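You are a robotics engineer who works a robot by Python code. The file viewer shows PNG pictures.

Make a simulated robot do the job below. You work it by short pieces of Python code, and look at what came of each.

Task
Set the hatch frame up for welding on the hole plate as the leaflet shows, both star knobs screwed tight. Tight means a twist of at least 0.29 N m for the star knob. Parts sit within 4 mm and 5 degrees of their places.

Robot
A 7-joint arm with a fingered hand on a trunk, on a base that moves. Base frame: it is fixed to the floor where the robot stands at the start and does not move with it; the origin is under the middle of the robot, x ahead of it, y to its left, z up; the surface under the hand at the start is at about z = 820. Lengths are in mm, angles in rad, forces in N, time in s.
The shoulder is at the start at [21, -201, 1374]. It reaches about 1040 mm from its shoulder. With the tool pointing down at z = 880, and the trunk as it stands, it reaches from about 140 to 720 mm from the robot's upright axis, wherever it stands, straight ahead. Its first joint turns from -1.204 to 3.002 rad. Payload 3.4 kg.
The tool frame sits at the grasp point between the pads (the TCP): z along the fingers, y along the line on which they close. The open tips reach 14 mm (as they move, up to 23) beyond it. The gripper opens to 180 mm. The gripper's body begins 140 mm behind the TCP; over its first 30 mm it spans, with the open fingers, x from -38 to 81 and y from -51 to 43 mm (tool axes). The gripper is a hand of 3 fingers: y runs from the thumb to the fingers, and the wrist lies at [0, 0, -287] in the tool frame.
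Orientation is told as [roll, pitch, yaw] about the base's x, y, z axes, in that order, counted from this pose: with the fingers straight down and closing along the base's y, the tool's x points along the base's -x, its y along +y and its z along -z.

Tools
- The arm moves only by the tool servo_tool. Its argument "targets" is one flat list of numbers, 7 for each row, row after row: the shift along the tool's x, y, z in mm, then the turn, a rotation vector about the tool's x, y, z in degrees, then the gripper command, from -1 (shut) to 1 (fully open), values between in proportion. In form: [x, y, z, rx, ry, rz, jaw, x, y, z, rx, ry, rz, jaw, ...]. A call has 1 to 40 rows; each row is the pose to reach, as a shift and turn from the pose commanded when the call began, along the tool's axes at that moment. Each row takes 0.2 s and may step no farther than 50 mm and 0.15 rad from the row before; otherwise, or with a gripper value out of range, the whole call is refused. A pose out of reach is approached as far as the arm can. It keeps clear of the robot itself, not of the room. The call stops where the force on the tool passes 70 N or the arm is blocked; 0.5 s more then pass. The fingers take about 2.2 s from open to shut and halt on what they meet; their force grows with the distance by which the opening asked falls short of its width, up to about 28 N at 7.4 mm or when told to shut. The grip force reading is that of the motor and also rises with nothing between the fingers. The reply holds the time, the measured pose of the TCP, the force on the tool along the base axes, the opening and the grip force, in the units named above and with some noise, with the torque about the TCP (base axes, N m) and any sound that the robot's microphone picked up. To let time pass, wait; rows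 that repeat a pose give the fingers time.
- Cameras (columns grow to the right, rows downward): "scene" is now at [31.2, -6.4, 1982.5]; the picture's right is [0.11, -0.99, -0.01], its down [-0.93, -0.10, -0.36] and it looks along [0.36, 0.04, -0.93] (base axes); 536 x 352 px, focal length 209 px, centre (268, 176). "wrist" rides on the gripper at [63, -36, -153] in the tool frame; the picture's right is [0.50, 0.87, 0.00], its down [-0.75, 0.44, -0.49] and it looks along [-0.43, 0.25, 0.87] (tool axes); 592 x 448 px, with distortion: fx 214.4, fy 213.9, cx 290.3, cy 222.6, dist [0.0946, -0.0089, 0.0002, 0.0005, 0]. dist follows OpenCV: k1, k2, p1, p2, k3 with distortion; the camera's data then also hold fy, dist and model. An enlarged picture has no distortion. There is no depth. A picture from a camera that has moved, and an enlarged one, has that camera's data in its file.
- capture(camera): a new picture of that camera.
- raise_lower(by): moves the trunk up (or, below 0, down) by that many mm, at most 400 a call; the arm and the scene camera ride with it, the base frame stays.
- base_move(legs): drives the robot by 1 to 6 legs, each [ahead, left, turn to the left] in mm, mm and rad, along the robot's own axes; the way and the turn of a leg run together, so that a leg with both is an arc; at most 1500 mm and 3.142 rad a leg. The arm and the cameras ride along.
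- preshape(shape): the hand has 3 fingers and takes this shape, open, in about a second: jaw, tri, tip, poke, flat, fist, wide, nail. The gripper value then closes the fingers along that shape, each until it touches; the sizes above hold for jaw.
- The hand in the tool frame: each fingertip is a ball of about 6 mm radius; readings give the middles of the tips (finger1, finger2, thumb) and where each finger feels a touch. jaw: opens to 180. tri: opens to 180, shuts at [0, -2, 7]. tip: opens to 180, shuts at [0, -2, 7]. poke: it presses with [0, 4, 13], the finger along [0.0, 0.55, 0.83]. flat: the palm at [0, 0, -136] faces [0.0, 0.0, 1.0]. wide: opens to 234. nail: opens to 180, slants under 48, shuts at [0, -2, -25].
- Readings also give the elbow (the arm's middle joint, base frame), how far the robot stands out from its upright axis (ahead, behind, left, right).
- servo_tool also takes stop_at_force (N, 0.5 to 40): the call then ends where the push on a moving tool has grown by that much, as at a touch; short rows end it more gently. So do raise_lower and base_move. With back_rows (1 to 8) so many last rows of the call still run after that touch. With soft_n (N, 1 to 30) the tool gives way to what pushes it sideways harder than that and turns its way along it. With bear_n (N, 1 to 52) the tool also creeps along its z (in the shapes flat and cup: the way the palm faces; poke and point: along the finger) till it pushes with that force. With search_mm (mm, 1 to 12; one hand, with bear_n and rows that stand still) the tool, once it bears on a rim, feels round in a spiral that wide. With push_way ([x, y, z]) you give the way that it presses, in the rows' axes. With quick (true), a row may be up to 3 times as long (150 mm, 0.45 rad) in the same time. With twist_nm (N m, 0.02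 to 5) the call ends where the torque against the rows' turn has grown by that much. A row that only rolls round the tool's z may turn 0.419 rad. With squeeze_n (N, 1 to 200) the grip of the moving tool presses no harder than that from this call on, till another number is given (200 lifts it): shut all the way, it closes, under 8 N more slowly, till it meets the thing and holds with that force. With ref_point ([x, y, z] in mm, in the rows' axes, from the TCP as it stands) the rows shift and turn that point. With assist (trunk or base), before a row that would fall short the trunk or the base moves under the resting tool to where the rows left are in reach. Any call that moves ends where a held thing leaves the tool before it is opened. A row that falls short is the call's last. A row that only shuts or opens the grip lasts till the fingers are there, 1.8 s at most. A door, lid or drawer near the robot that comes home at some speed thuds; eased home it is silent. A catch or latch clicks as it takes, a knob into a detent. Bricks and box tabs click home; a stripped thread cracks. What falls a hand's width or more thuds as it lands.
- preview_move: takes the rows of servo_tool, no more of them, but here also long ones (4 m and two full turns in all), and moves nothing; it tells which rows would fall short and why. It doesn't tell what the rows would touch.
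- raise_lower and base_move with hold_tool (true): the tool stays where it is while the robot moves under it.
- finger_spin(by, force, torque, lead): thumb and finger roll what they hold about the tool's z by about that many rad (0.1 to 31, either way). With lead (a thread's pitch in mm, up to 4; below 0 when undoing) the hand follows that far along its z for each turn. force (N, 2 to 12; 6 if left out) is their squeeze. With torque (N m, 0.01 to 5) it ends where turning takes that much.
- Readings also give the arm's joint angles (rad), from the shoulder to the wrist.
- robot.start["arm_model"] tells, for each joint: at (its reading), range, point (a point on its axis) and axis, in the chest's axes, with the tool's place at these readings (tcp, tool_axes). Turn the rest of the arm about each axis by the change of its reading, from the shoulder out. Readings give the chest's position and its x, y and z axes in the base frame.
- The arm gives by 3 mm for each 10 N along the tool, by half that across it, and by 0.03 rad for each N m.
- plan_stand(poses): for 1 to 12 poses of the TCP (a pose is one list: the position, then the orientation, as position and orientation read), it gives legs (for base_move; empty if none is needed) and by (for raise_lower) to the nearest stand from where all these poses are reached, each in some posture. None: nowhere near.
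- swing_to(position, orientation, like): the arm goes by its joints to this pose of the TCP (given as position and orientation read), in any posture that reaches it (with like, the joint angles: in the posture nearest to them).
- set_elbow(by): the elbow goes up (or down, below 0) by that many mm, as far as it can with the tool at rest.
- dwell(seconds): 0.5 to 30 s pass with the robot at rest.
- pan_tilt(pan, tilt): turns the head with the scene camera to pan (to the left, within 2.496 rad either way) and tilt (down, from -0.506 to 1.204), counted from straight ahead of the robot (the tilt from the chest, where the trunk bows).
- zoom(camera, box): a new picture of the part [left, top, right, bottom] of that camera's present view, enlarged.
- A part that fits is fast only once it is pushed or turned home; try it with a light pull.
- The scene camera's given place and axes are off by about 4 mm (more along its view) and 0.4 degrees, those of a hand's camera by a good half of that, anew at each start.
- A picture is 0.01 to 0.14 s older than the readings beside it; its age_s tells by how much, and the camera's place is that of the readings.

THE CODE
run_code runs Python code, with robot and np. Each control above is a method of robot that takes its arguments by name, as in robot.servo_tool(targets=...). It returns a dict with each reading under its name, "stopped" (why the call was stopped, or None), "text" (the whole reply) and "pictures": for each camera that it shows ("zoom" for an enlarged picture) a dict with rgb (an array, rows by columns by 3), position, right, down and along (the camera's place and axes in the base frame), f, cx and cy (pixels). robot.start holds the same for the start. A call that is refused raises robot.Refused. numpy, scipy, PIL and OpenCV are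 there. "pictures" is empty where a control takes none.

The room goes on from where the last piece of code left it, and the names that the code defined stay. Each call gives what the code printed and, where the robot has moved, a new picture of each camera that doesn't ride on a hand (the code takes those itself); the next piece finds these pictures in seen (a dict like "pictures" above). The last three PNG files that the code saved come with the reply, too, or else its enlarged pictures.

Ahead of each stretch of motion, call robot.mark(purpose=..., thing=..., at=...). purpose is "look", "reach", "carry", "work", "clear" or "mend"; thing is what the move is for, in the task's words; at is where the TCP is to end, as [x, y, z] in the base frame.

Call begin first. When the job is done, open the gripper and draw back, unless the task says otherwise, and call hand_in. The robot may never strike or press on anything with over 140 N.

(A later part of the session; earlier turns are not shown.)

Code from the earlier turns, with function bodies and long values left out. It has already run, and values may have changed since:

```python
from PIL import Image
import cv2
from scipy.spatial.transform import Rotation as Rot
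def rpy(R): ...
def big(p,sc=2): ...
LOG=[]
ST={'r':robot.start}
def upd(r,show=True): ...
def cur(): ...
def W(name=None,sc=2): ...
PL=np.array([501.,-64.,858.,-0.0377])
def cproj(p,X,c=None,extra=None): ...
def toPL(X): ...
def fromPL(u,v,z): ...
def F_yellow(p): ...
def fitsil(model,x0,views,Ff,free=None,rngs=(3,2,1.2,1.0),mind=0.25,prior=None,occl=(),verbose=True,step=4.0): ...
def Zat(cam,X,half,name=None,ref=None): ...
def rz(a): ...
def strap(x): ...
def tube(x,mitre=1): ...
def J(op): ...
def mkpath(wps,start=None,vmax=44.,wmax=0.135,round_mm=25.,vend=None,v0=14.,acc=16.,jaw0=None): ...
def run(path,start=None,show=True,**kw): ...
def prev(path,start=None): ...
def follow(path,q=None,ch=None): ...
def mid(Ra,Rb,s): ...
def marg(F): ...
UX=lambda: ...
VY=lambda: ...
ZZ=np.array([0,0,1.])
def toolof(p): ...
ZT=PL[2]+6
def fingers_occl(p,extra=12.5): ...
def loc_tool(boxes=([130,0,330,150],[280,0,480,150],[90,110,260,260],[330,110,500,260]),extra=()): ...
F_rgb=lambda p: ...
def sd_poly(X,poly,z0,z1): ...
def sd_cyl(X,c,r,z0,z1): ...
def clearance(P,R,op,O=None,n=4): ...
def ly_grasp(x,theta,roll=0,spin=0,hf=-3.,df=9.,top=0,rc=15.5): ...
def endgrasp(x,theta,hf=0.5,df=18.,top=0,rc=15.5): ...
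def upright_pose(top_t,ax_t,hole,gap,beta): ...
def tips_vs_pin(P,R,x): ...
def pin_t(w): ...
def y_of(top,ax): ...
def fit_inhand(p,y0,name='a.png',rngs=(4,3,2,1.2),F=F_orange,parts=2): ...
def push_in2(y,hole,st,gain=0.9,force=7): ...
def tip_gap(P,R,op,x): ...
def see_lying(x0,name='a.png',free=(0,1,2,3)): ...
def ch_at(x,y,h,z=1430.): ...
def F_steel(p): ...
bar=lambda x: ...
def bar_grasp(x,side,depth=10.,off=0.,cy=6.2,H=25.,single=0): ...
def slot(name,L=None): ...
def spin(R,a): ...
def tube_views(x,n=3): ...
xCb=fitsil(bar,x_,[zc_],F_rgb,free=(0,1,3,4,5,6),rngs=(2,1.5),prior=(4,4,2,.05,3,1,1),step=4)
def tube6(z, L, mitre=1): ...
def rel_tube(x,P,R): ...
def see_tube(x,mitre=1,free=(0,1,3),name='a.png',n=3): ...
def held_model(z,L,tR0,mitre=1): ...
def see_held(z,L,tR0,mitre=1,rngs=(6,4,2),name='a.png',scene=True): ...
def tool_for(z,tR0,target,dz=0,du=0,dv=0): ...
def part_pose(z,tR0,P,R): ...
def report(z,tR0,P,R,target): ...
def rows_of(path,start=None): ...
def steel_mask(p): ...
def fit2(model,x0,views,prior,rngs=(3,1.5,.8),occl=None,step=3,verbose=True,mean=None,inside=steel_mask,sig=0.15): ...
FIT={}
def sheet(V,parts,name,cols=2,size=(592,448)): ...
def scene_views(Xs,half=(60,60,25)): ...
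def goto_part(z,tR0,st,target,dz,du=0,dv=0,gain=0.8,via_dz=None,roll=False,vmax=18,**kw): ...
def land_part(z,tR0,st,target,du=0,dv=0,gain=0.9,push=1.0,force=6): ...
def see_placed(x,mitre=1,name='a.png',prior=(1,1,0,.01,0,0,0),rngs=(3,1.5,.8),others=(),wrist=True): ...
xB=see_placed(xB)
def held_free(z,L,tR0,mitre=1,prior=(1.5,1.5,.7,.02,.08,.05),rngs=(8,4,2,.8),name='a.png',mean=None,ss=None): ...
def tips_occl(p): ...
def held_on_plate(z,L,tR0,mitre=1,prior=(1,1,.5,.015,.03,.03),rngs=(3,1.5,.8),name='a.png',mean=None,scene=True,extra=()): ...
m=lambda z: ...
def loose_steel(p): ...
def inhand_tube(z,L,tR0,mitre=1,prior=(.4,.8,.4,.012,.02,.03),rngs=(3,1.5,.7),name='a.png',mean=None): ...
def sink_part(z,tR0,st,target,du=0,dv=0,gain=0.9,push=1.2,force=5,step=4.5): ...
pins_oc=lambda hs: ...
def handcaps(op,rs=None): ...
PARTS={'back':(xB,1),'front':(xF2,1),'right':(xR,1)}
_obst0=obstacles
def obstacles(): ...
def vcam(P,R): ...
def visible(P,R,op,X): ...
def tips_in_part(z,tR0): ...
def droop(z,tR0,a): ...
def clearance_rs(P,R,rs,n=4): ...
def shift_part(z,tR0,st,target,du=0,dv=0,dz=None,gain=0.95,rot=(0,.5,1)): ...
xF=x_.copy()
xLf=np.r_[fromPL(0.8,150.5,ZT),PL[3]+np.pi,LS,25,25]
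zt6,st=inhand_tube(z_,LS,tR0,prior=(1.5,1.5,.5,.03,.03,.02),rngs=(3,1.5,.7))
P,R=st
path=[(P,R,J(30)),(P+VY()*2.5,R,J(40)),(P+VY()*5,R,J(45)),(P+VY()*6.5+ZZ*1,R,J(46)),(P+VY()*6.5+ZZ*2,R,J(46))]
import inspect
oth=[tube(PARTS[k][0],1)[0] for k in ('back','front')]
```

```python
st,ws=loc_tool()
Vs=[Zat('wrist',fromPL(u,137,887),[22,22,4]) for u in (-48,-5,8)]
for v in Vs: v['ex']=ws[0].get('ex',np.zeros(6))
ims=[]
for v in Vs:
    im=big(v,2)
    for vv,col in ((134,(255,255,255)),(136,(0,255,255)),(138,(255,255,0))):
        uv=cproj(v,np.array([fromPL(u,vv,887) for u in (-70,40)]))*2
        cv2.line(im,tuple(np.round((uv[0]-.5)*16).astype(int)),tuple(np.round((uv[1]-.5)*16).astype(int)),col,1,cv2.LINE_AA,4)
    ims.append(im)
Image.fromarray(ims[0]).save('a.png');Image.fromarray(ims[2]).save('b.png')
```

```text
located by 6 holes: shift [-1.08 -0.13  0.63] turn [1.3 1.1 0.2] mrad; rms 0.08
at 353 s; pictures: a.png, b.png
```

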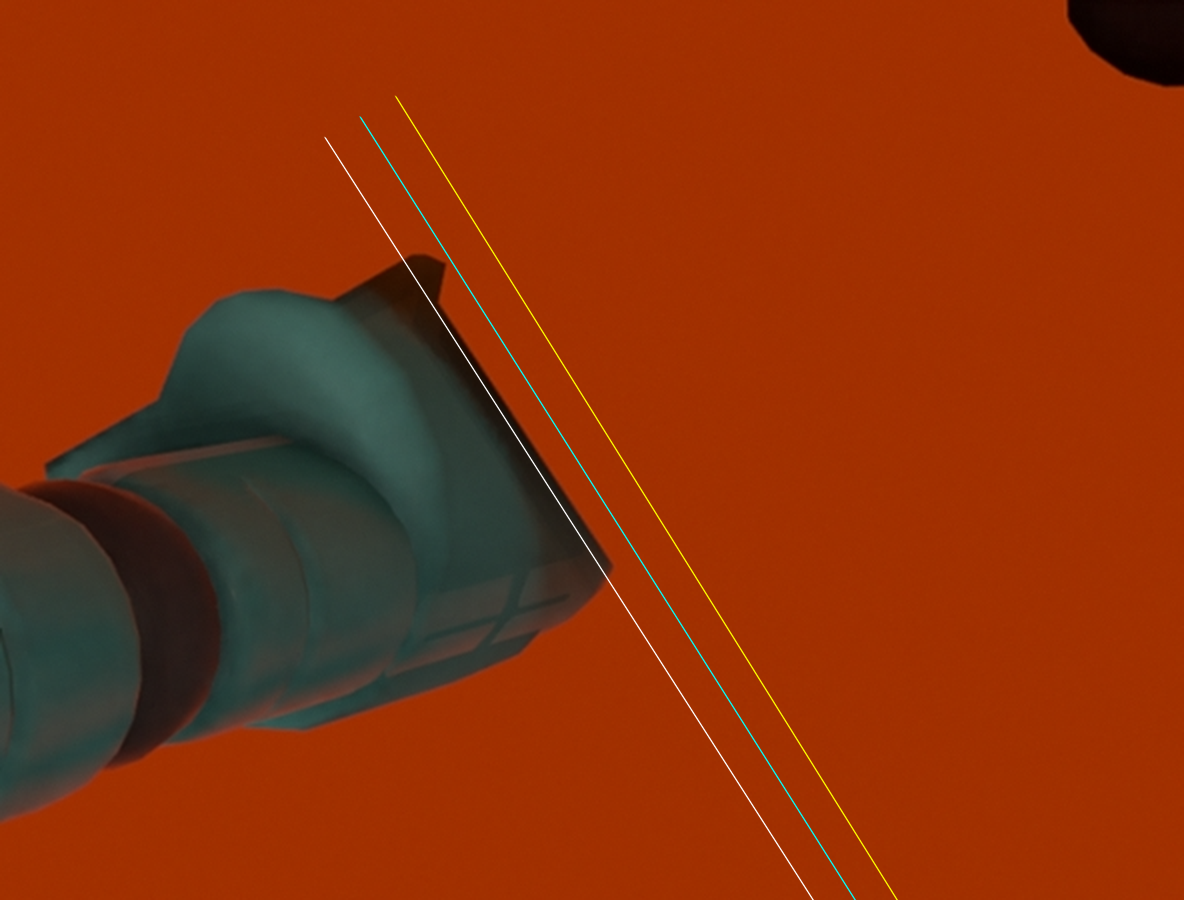

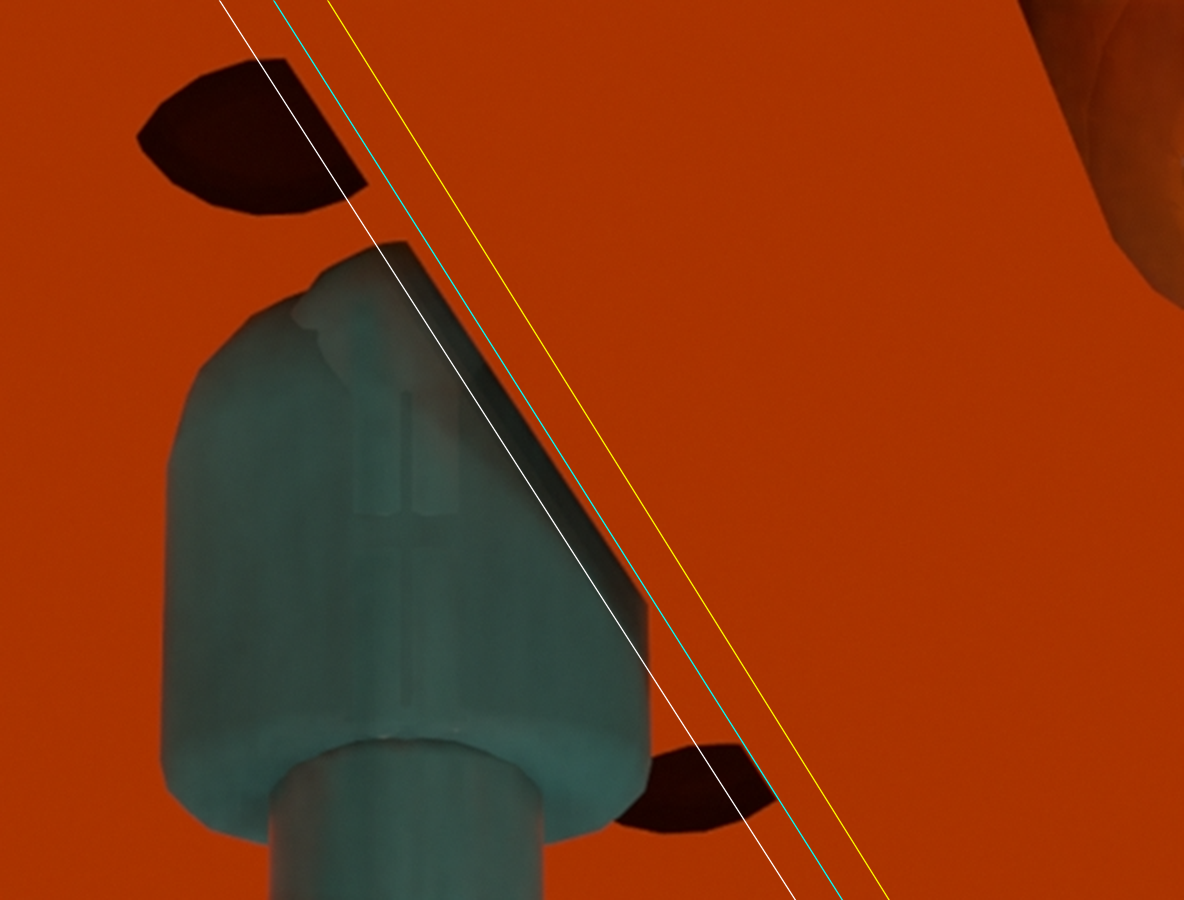

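```python
P,R=st
T=toPL(np.array(ST['r']['fingertips'])@R.T+P); print(T.round(1))
xLf=np.r_[fromPL(0.8,147.8,ZT),PL[3]+np.pi+0.021,xLf[4:]]; PARTS['left']=(xLf,1)
rs=np.hypot(*np.array(ST['r']['fingertips'])[:,:2].T)
print(clearance_rs(P,R,rs,5))
for du in (0,-1,-2):
    print(du,[clearance_rs(P+VY()*dv+UX()*du,R,rs,5) for dv in (3,6)])
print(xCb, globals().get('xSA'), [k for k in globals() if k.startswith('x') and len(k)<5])
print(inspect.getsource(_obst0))
```

```text
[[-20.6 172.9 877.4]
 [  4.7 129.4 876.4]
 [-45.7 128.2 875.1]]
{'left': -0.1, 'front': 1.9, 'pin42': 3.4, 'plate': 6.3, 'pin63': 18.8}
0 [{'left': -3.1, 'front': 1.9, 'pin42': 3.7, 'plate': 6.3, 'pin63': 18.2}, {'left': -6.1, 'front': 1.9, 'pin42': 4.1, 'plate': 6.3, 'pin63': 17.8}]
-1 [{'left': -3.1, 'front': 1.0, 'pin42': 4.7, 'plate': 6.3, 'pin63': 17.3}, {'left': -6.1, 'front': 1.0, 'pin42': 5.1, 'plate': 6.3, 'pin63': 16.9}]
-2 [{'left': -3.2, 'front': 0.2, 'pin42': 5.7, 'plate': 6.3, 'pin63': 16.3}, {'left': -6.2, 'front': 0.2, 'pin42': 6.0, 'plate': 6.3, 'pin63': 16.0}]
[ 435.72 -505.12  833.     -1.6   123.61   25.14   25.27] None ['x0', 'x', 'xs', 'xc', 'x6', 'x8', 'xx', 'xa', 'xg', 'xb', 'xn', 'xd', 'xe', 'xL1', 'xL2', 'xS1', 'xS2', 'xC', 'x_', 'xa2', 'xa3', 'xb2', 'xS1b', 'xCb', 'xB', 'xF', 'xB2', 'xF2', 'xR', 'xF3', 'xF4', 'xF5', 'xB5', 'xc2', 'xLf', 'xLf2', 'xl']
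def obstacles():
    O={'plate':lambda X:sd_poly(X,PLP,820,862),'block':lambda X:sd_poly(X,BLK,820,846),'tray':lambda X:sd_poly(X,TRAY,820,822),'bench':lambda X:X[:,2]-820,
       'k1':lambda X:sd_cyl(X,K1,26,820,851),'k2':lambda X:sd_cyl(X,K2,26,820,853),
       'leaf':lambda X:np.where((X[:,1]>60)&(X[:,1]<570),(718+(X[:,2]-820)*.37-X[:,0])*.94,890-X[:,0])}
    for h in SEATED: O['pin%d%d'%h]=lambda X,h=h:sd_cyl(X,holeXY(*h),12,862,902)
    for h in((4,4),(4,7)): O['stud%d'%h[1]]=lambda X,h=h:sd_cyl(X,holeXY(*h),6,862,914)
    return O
at 353 s; pictures: none, as the robot has not moved
```

```python
P,R=st
piv=fromPL(4.7,129.4,876.4)
def pp(s):
    Rz_=rz(-0.022*min(s*1.5,1)); return (piv+Rz_@(P-piv)+VY()*3.2*s+UX()*0.3*s, Rz_@R, ST['jaw'])
path=[pp(s) for s in (0.4,0.75,1,1)]
robot.mark(purpose='work',thing='left short tube',at=[float(v) for v in path[-1][0]])
run(path,start=st,stop_at_force=4)
st,ws=loc_tool()
Vs=[Zat('wrist',fromPL(u,137,887),[22,22,4]) for u in (-48,8)]
for v in Vs: v['ex']=ws[0].get('ex',np.zeros(6))
def vlines(v,vs,us=(-70,40),z=887):
    im=big(v,2)
    for vv,col in zip(vs,((255,255,255),(0,255,255),(255,255,0))):
        uv=cproj(v,np.array([fromPL(u,vv,z) for u in us]))*2
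        cv2.line(im,tuple(np.round((uv[0]-.5)*16).astype(int)),tuple(np.round((uv[1]-.5)*16).astype(int)),col,1,cv2.LINE_AA,4)
    return im
Image.fromarray(np.hstack([vlines(v,(134,136,138)) for v in Vs])).resize((1600,605)).save('a.png')
print(toPL(np.array(ST['r']['fingertips'])@st[1].T+st[0]).round(1))
```

```text
t 353.8 stop None pos [482.2, 90.2, 881.5] ori [0.035, 0.027, -1.073] F [-0.7, -1.1, -0.6] M [0.0, 0.0, 0.0] open 46.3 gf 0.2
    fingertips: [[25.3, 16.1, 6.7], [-26.1, 14.8, 7.4], [0.5, -28.8, 6.4]] | joint angles: [1.194, 0.358, -1.857, 1.806, 1.077, -1.239, 1.386] | joints allow a turn about the tool's z of: [2.793, -4.538] | stops so far: 1
located by 6 holes: shift [-0.31  0.1   0.32] turn [0.8 1.1 0.5] mrad; rms 0.08
[[-19.6 176.7 877. ]
 [  5.3 131.7 874.7]
 [-45.8 132.7 875. ]]
at 354 s; pictures: scene, a.png
```

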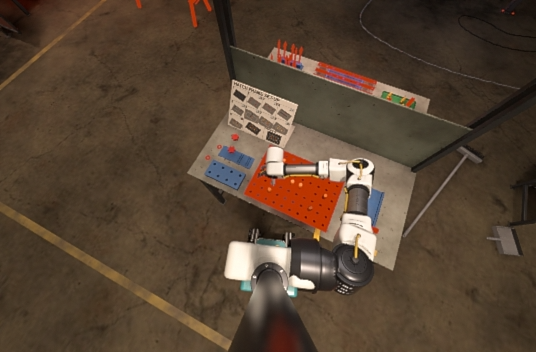

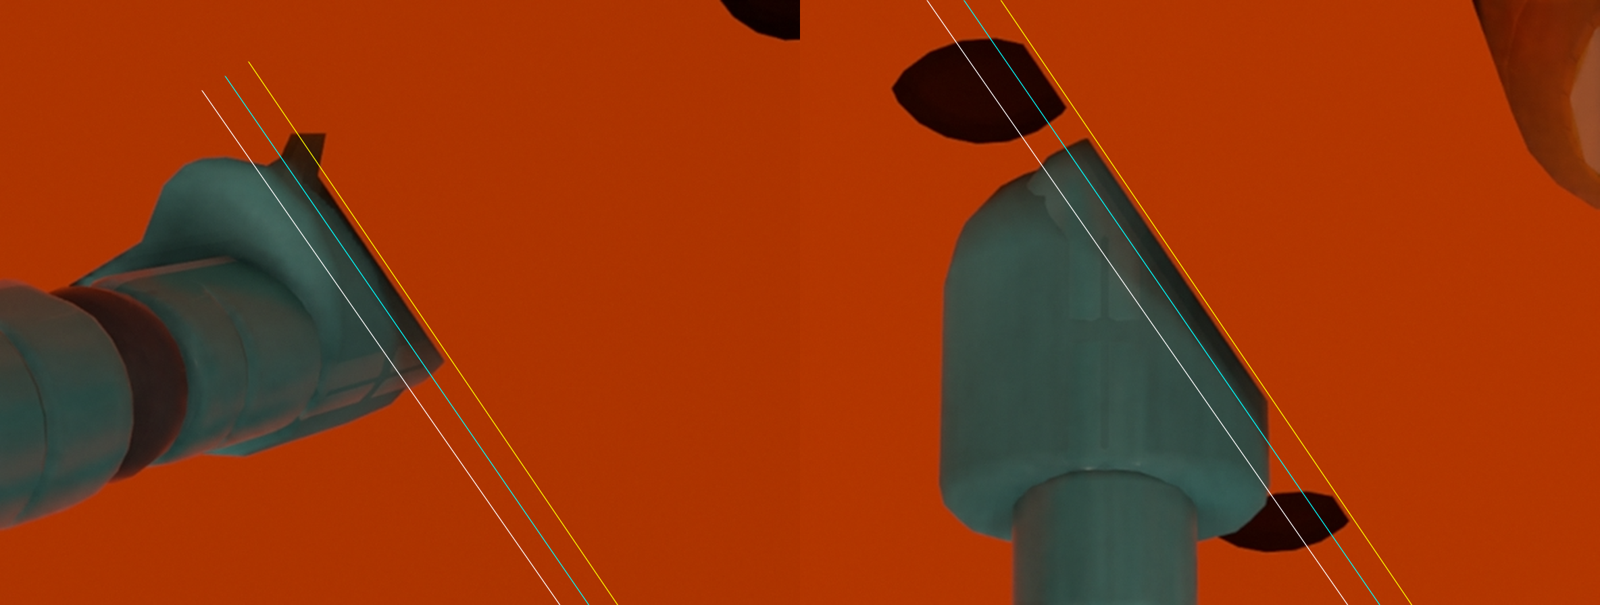

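```python
xLf=np.r_[fromPL(0.8,150.1,ZT),PL[3]+np.pi,xLf[4:]]; PARTS['left']=(xLf,1)
xs_=np.r_[slot('cross'),xCb[4:]]
def cross_pose(x,u0,d,ln,rp,side=-1):
    # pinch point on the bar at u0, depth d; tool leaning outward by ln; rp: radius of the pair
    ex=rz(x[3])[:,0]; P,R=bar_grasp(x,side,depth=d,off=u0,cy=0)
    piv=P-ZZ*7; Rl=Rot.from_rotvec(np.cross(ZZ,ex*np.sign(u0))*ln).as_matrix(); R=Rl@R
    cy=17.5-rp/2
    return piv-R@np.array([0,-cy,7]),R,(rp,rp,35-rp/2)
for rp in (8,13):
  for d in (6,8):
    for ln in (0,.15,.3):
        best=None
        for u0 in np.arange(26,48,1.):
            P_,R_,rs=cross_pose(xs_,-u0,d,ln,rp); c=clearance_rs(P_,R_,rs,3); m=min(c.values())
            if best is None or m>best[0]: best=(m,u0,c)
        print(rp,d,ln,best)
```

```text
8 6 0 (2.6, np.float64(42.0), {'pin45': 2.6, 'front': 2.8, 'plate': 12.8})
8 6 0.15 (3.2, np.float64(38.0), {'front': 3.2, 'pin45': 3.7, 'plate': 11.8})
8 6 0.3 (3.1, np.float64(33.0), {'pin45': 3.1, 'front': 3.3, 'plate': 10.7})
8 8 0 (1.5, np.float64(42.0), {'pin45': 1.5, 'front': 1.7, 'plate': 10.8})
8 8 0.15 (2.0, np.float64(37.0), {'pin45': 2.0, 'front': 2.7, 'plate': 9.8})
8 8 0.3 (1.9, np.float64(33.0), {'front': 1.9, 'pin45': 2.7, 'plate': 8.7})
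13 6 0 (-1.0, np.float64(42.0), {'pin45': -1.0, 'front': -0.9, 'plate': 12.8})
13 6 0.15 (-0.5, np.float64(38.0), {'front': -0.5, 'pin45': 0.1, 'plate': 11.1})
13 6 0.3 (-0.5, np.float64(33.0), {'pin45': -0.5, 'front': -0.4, 'plate': 9.5})
13 8 0 (-2.0, np.float64(42.0), {'front': -2.0, 'pin45': -1.8, 'plate': 10.8})
13 8 0.15 (-1.4, np.float64(37.0), {'pin45': -1.4, 'front': -1.0, 'plate': 9.1})
13 8 0.3 (-2.0, np.float64(32.0), {'pin45': -2.0, 'front': -1.3, 'plate': 7.5})
at 354 s; pictures: none, as the robot has not moved
```

```python
xCb[2]=833.5
print('bar ex',rz(xCb[3])[:,0])
Pg,Rg,rs=cross_pose(xCb,33,7,0.2,9,side=-1); print(Pg,rpy(Rg),rs)
xs_=np.r_[slot('cross'),xCb[4:]]
Pp_,Rp_,_=cross_pose(xs_,33,7,0.3,9,side=-1); print(Pp_,rpy(Rp_),clearance_rs(Pp_,Rp_,rs))
P,R=cur()
Ph=Pg-Rg[:,2]*55
path=mkpath([(P+ZZ*12-VY()*1.2,R,None),(P+ZZ*45-VY()*1.2,R,None),(P+ZZ*80+[-5,-50,0],R,None),(Ph+[0,90,45],Rg,J(60)),(Ph,Rg,J(60))],round_mm=20,v0=8)
F=follow(path); print(len(path),marg(F).round(2),F[:,7].max().round(2),F[-1].round(2))
prev(path)
for p_ in path[:9]: print(p_[0].round(1),clearance(p_[0],p_[1],(p_[2]+1)*90,n=3))
for X in (xCb[:3]+rz(xCb[3])[:,0]*s*61.8+[0,0,25] for s in (-1,0,1)): print(visible(Ph,Rg,60,X),visible(Pg,Rg,10,X))
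```

```text
bar ex [-0.03 -1.   -0.  ]
[ 447.64 -539.9   858.36] [ 0.   0.2 -1.6] (9, 9, 30.5)
[534.57 -44.25 886.67] [-0.    0.3  -0.03] {'back': 1.6, 'pin45': 2.1, 'plate': 9.5, 'pin46': 15.6}
19 [1.71 0.74 0.74 0.11 1.19 0.66 1.59] 0.0 [   0.82    1.79   -1.65    1.95    1.67   -0.67    0.35    0.    201.02 -639.56 1467.61]
19 rows: every row is in reach
fingertips at the last pose, as now bent (base frame): [[465.0, -523.0, 912.0], [464.0, -574.0, 902.0], [420.0, -547.0, 907.0]]
[482.2  89.2 897.2] {'left': 1.3, 'pin42': 2.8, 'front': 9.4}
[481.7  84.8 926.5] {'pin42': 15.2, 'left': 27.4, 'front': 29.6}
[478.4  52.3 952.6] {'stud4': 27.7, 'pin42': 49.3, 'front': 53.1}
[475.5  11.7 961.3] {'stud4': 37.1, 'pin45': 47.8, 'front': 61.0}
[472.9 -31.9 960.9] {'stud4': 43.3, 'pin45': 45.2, 'pin46': 48.7}
[470.3 -75.4 960.5] {'stud7': 43.2, 'pin46': 44.1, 'pin45': 50.1}
[ 467.7 -118.9  960.2] {'stud7': 31.4, 'pin46': 49.4, 'front': 59.1}
[ 465.1 -162.4  959.8] {'stud7': 39.6, 'pin68': 50.8, 'pin49': 54.1}
[ 462.5 -205.9  959.4] {'pin49': 41.5, 'stud7': 54.5, 'pin68': 55.9}
(array([332.,  79.]), 52.6) (array([346.,  73.]), 52.0)
(array([297., 147.]), 32.1) (array([298., 162.]), 23.0)
(array([267., 203.]), 12.8) (array([260., 231.]), 9.2)
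at 354 s; pictures: scene
```

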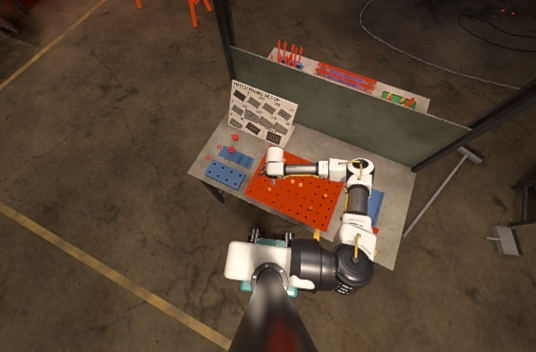

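```python
path=mkpath([(P+ZZ*12-VY()*1.2,R,None),(P+ZZ*45-VY()*1.2,R,None),(P+ZZ*75+[3,-50,0],R,None),(np.array([500,-250,950.]),mid(R,Rg,.6),J(56)),(Ph+[8,70,25],Rg,J(60)),(Ph,Rg,J(60))],round_mm=22,v0=8)
F=follow(path); print(len(path),marg(F).round(2), min(min(clearance(p_[0],p_[1],(p_[2]+1)*90,n=1).values()) for p_ in path[2:]))
robot.mark(purpose='reach',thing='crossbar',at=[float(v) for v in Pg])
run(path+[path[-1]])
V,xc3=see_tube(xCb,0,free=(0,1,3,4),name='a.png')
p=W('b.png')
```

```text
19 [1.71 0.77 0.74 0.22 1.19 0.67 1.62] 24.9
t 358.6 stop None pos [447.7, -549.8, 914.2] ori [0.005, 0.202, -1.595] F [-0.1, 0.3, -0.1] M [0.01, -0.04, 0.0] open 60.1 gf 0.0
    fingertips: [[30.7, 17.8, 6.5], [-30.8, 17.9, 7.2], [0.0, -35.3, 7.0]] | joint angles: [1.121, 1.827, -1.874, 2.002, 1.562, -0.757, 0.412] | joints allow a turn about the tool's z of: [2.618, -3.316] | stops so far: 1
fit [435.031, -504.28, 833.5, -1.6, 124.034, 25.143, 25.272] n [156, 184, 144] med 0.03
tips along, across, up [[13.8, 31.7, 81.0], [74.0, 32.3, 68.1], [44.1, -21.2, 74.0]]
at 359 s; pictures: scene, a.png, b.png
```

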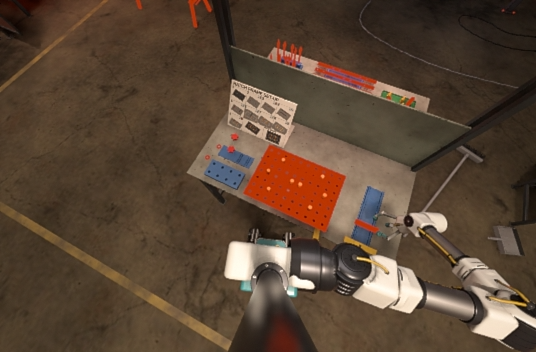

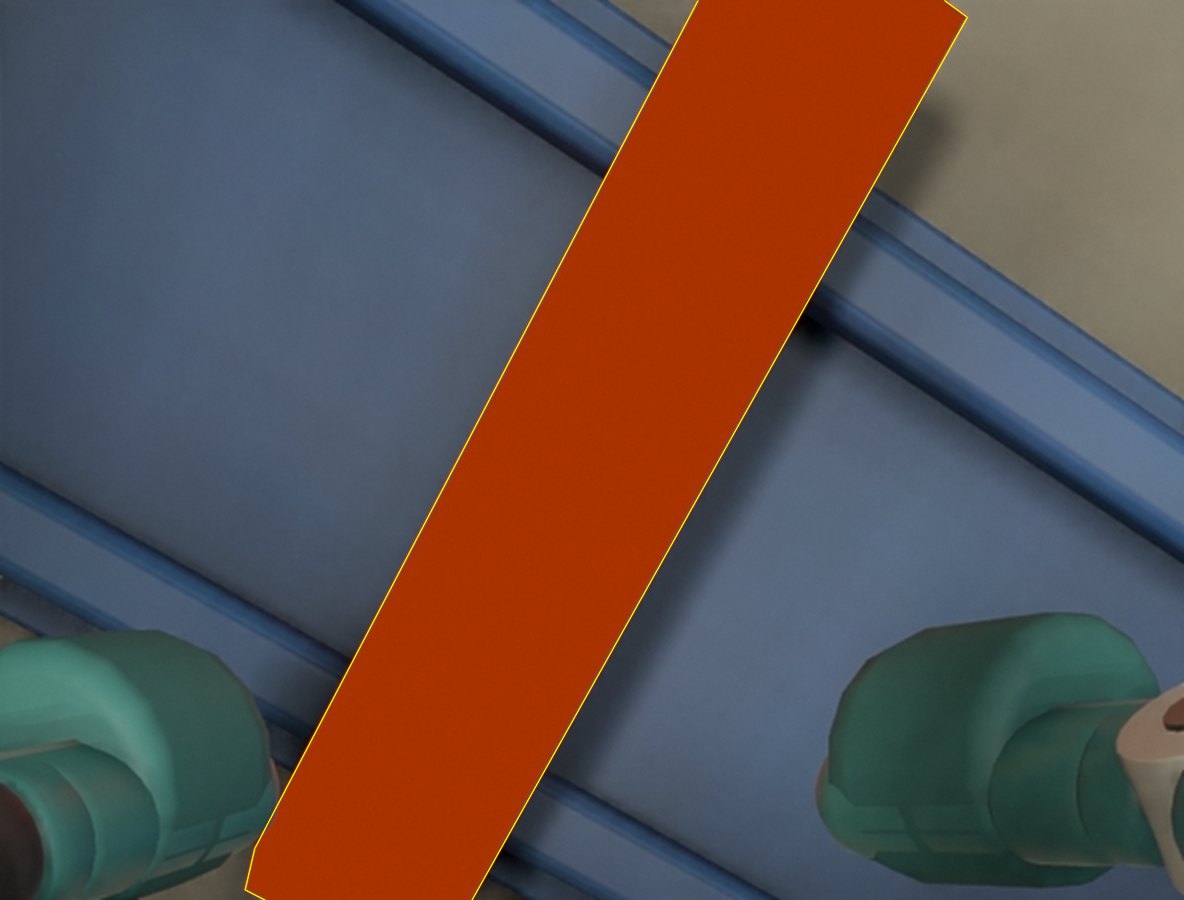

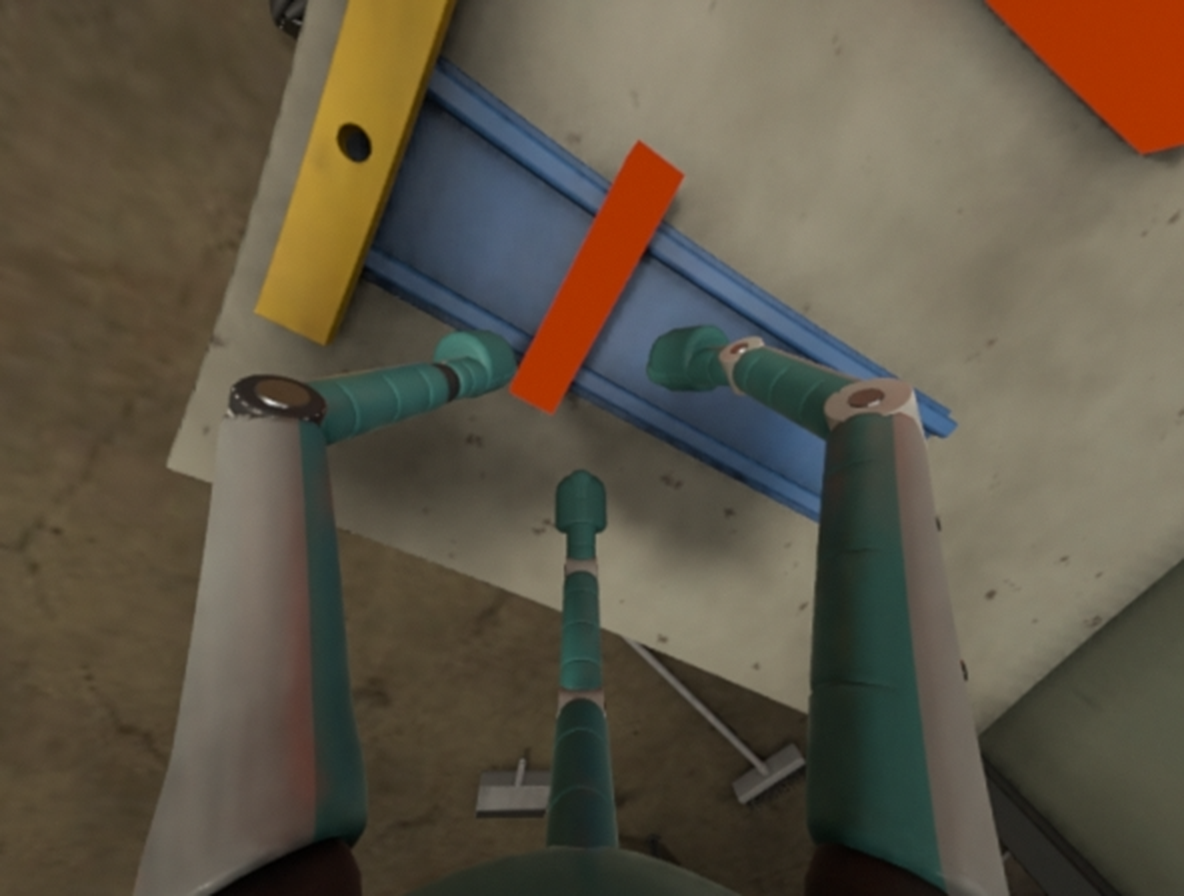

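```python
Vq=scene_views([fromPL(u,v,880) for u,v in ((70,110),(70,0),(70,-110),(-70,110),(-70,0),(-70,-110))],half=(70,70,20))
allp=[tube(x,m)[0] for x,m in PARTS.values()]
FIT['obs']=[]
sheet(Vq,allp,'a.png',cols=3,size=(536,400))
VA=[Zat('wrist',np.array([322,-501+d,844]),[40,40,10]) for d in (-70,0,55)]+[Zat('scene',np.array([322,-501,844]),[60,110,10])]
xA=np.array([322,-501,834,-1.57,175,30,10.])
xA=fitsil(strap,xA,VA,F_yellow,free=[0,1,3],rngs=(8,5,3,2),step=7,verbose=True)
xA=fitsil(strap,xA,VA,F_rgb,free=[0,1,2,3,4,5,6],rngs=(2,1.2,.8),prior=(4,4,1,.05,3,1,1),step=5)
sheet(VA,strap(xA),'b.png')
```

```text
fit [319.594, -501.068, 834.0, -1.601, 175.0, 30.0, 10.0] n [119, 135, 134, 85] med 0.06
fit [320.594, -500.447, 835.974, -1.601, 174.427, 29.52, 10.618] n [166, 190, 189, 137] med 0.02
at 359 s; pictures: a.png, b.png
```

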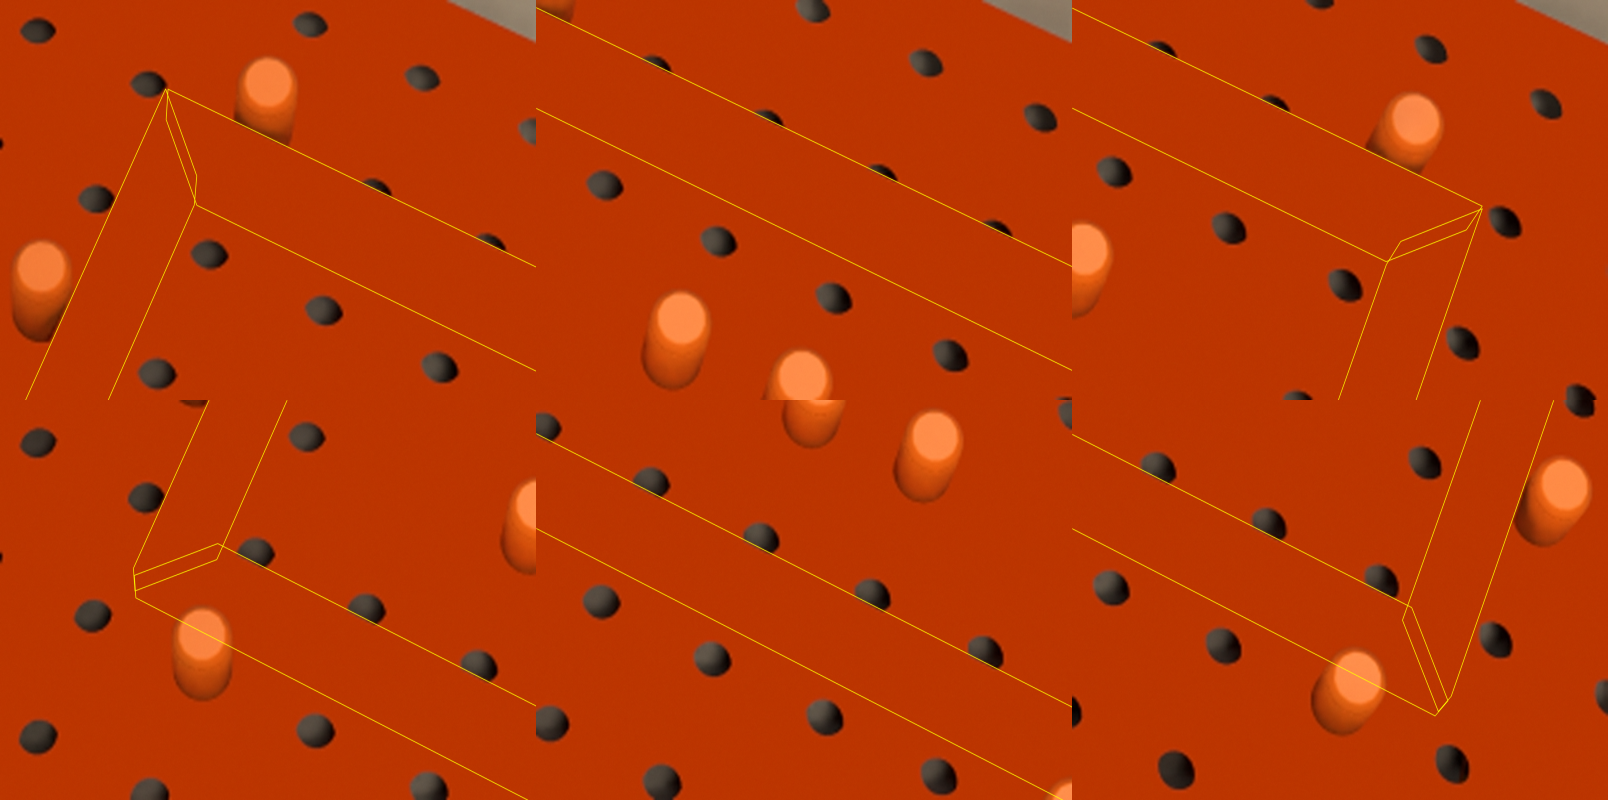

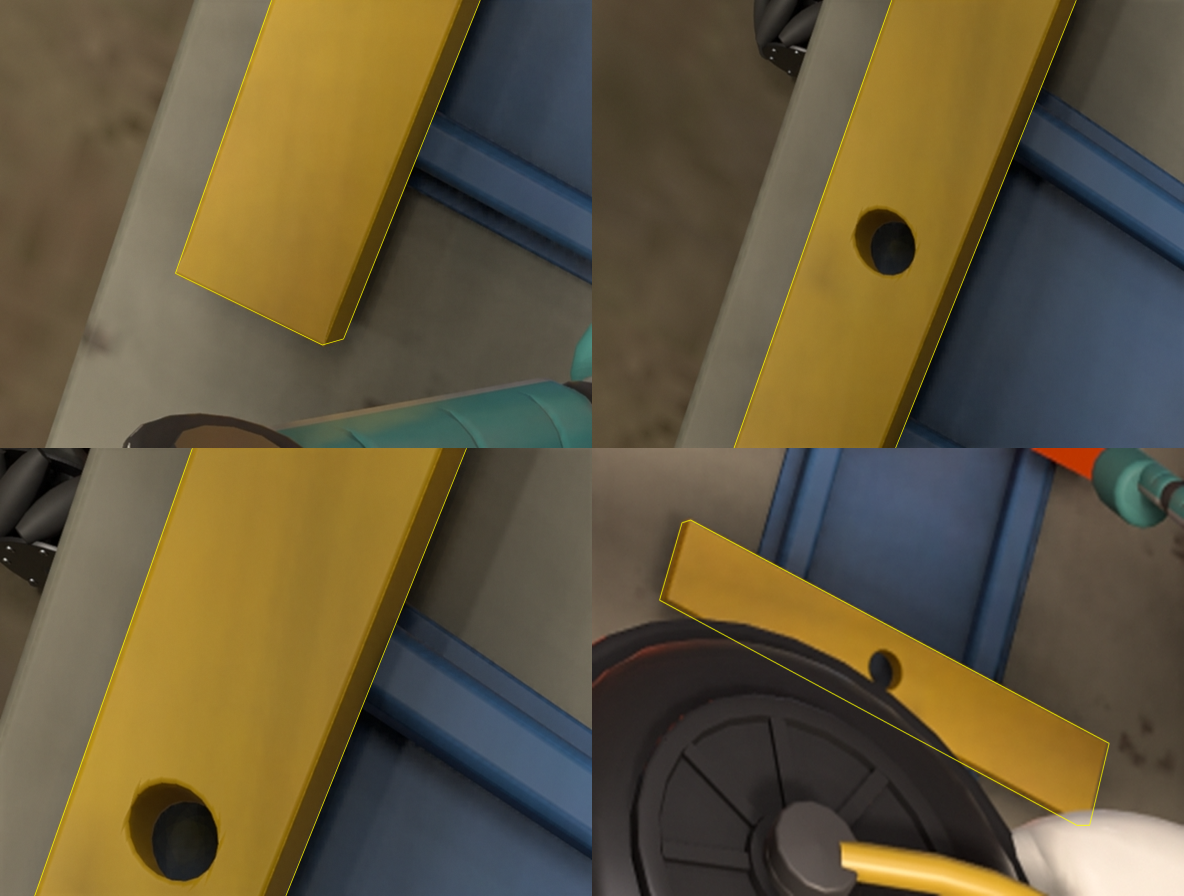

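```python
xc3[2]=834
Pg,Rg,rs=cross_pose(xc3,33,7.5,0.2,10,side=-1)
path=mkpath([(Pg,Rg,J(60))],vmax=22,v0=8,vend=4)
run(path+[path[-1]],stop_at_force=6)
V=tube_views(xc3,3); oc=fingers_occl(V[0])
xc4=fitsil(bar,xc3,V,F_steel,free=[0,1,3],rngs=(5,3,2),step=7,occl=oc,verbose=False)
xc4[5:7]=25.1; xc4[4]=123.7
xc4=fitsil(bar,xc4,V,F_rgb,free=[0,1,2,3,4],rngs=(1.5,1,.7),prior=(4,4,2,.05,1,1,1),step=5,occl=oc)
P,R=toolof(V[0]); print('tips',((np.array(ST['r']['fingertips'])@R.T+P-xc4[:3])@rz(xc4[3])).round(1).tolist(), 'pinch',((P+R@[0,0,7]-xc4[:3])@rz(xc4[3])).round(1))
sheet(V,bar(xc4),'a.png')
```

```text
t 361.4 stop None pos [447.2, -538.1, 858.3] ori [-0.003, 0.196, -1.602] F [-0.1, -0.4, 0.6] M [-0.01, 0.03, -0.01] open 60.1 gf 0.0
    fingertips: [[30.7, 17.8, 6.5], [-30.8, 17.9, 7.2], [0.0, -35.3, 7.0]] | joint angles: [1.054, 1.702, -1.953, 1.922, 1.51, -0.613, 0.483] | joints allow a turn about the tool's z of: [2.443, -3.316] | stops so far: 1
fit [435.207, -505.554, 833.296, -1.599, 123.608, 25.1, 25.1] n [146, 181, 149] med 0.02
tips [[2.5, 31.6, 23.3], [62.6, 31.6, 10.6], [32.4, -21.6, 17.0]] pinch [32.4 13.7 16.8]
at 361 s; pictures: scene, a.png
```

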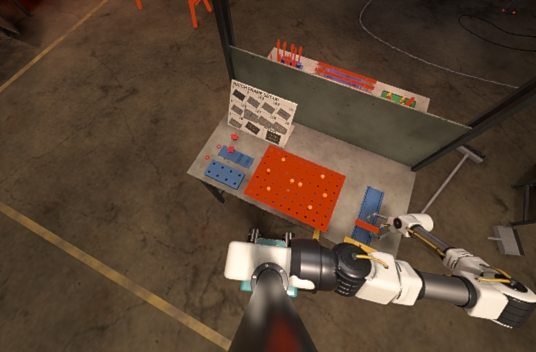

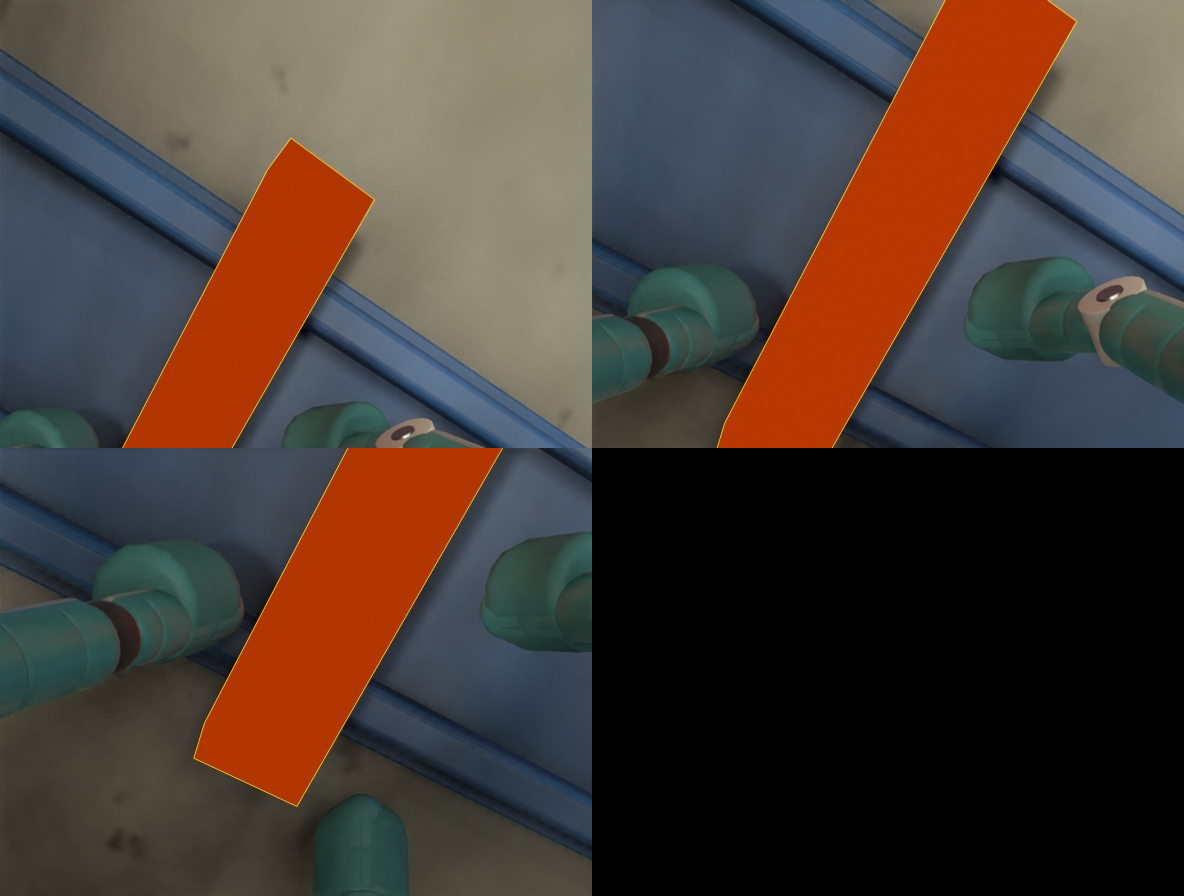

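```python
r=robot.servo_tool(targets=[0,0,0,0,0,0,J(7)]*3,squeeze_n=28); ST['jaw']=J(7); upd(r)
V=tube_views(xc4,3); oc=fingers_occl(V[0])
xc5=fitsil(bar,xc4,V,F_steel,free=[0,1,3],rngs=(4,3,2),step=7,occl=oc,verbose=False)
xc5=fitsil(bar,xc5,V,F_rgb,free=[0,1,2,3],rngs=(1.5,1,.7),prior=(4,4,2,.05,1,1,1),step=5,occl=oc)
P,R=toolof(V[0]); print('tips',((np.array(ST['r']['fingertips'])@R.T+P-xc5[:3])@rz(xc5[3])).round(1).tolist())
sheet(V,bar(xc5),'a.png')
```

```text
t 363.0 stop None pos [447.2, -537.9, 857.8] ori [-0.003, 0.196, -1.602] F [-0.3, 0.4, 0.6] M [-0.04, 0.05, 0.0] open 30.1 gf 28.5
    mean force: [0.01, 0.03, -0.03] | fingertips: [[3.7, 6.4, 2.7], [-3.1, 7.9, 2.2], [0.1, -23.1, 5.7]] | touch: [[2.7, 5.2, 5.3], [-1.3, 4.7, 5.2], [0.9, -20.7, 6.4]] | joint angles: [1.054, 1.702, -1.953, 1.922, 1.51, -0.611, 0.485] | joints allow a turn about the tool's z of: [2.443, -3.316] | stops so far: 1
fit [439.901, -505.442, 833.574, -1.582, 123.608, 25.1, 25.1] n [146, 144, 94] med 0.09
tips [[29.9, 14.9, 21.0], [36.7, 16.3, 20.1], [32.2, -14.7, 17.5]]
at 363 s; pictures: scene, a.png
```

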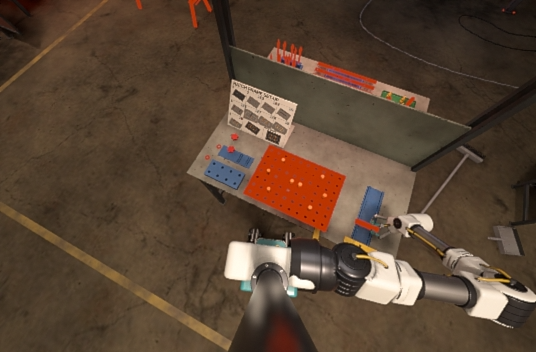

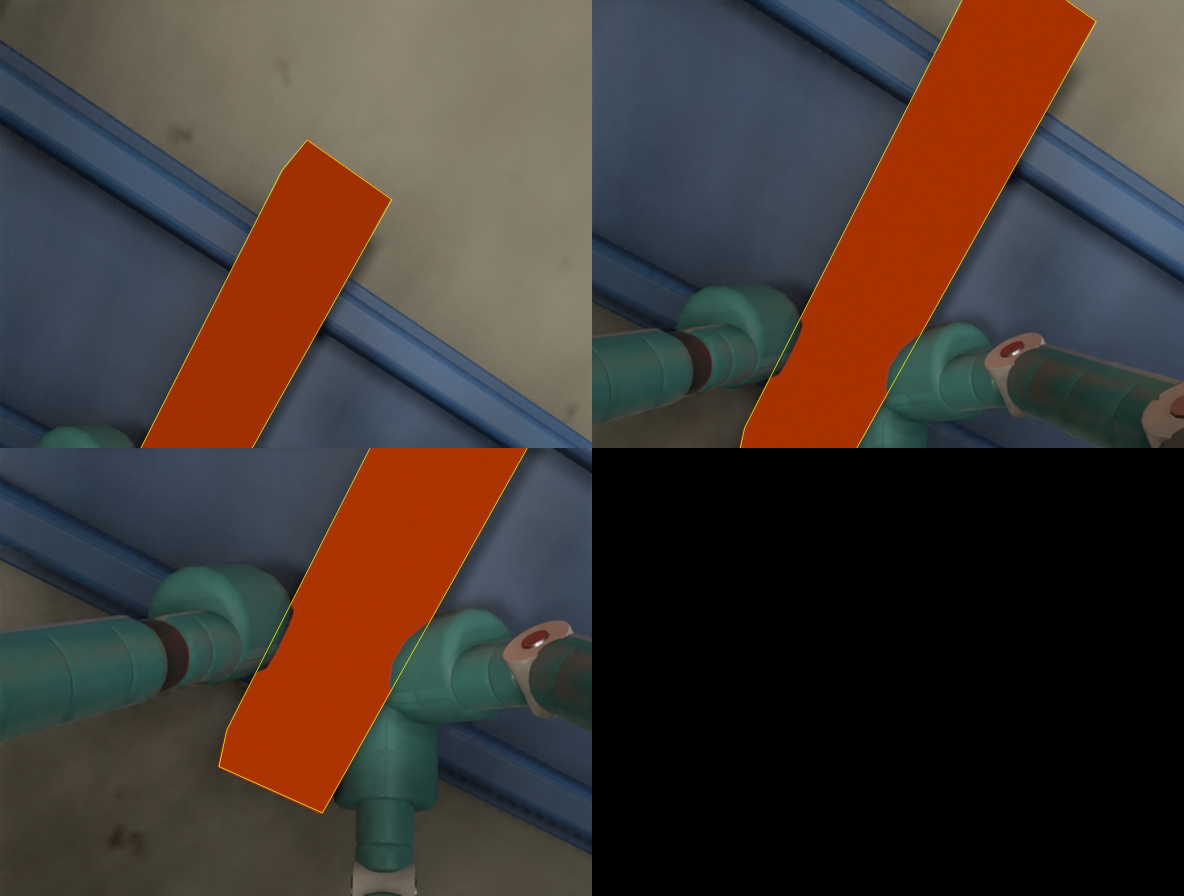

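```python
tp,tRc=rel_tube(xc5,P,R); zc=np.r_[tp,0,0,0]; LCc=123.6
Ptgt,Rtgt=tool_for(zc,tRc,slot('cross'),0)
robot.mark(purpose='carry',thing='crossbar',at=[float(v) for v in Ptgt])
P,R=cur(); exw=rz(xc5[3])[:,0]
R1=Rot.from_rotvec(np.cross(ZZ,exw)*0.08).as_matrix()@R
path=mkpath([(P+ZZ*35+[0,4,0],R1,None)],vmax=14,v0=4,vend=5,acc=6)
run(path+[path[-1]])
best=None
for a in (0.05,0.15,0.3):
    z0=zc.copy(); ax=tRc[:,1]; 
    piv=np.array(ST['r']['fingertips']); piv=(piv[:2].mean(0)+piv[2])/2
    Rr=Rot.from_rotvec(-ax*a); z0=np.r_[piv+Rr.apply(zc[:3]-piv),Rr.as_rotvec()]
    Pn,Rn=cur(); print(a,part_pose(z0,tRc,Pn,Rn)[1][:,0].round(2))
    if a==0.15: zs=z0
zc1=held_free(zs,LCc,tRc,0,prior=(2,2,2,.05,.15,.05),rngs=(10,6,3,1.5,.8),name='a.png')
print(tips_in_part(zc1,tRc)); p=W('b.png')
```

```text
t 364.7 stop None pos [447.2, -534.3, 891.3] ori [-0.006, 0.278, -1.607] F [-0.2, -0.2, -0.9] M [-0.11, -0.03, 0.01] open 29.7 gf 27.9
    fingertips: [[4.0, 7.0, 4.0], [-4.6, 6.6, 3.0], [0.1, -23.1, 5.7]] | touch: [[3.4, 5.2, 5.3], [-1.7, 4.3, 4.6], [0.6, -21.4, 6.2]] | joint angles: [1.168, 1.778, -1.955, 1.936, 1.688, -0.703, 0.311] | joints allow a turn about the tool's z of: [2.618, -3.142] | stops so far: 1
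0.05 [-0.02 -1.   -0.03]
0.15 [-0.02 -1.    0.07]
0.3 [-0.02 -0.98  0.22]
fit2 [26.196, -9.408, 31.296, -0.006, -0.119, 0.006] sd [0.086, 0.06, 0.324, 0.003, 0.013, 0.002] n [191, 172, 107] med 0.02
[[29.8, 16.2, 18.9], [38.3, 15.7, 17.2], [32.6, -13.9, 16.3]]
at 365 s; pictures: scene, a.png, b.png
```

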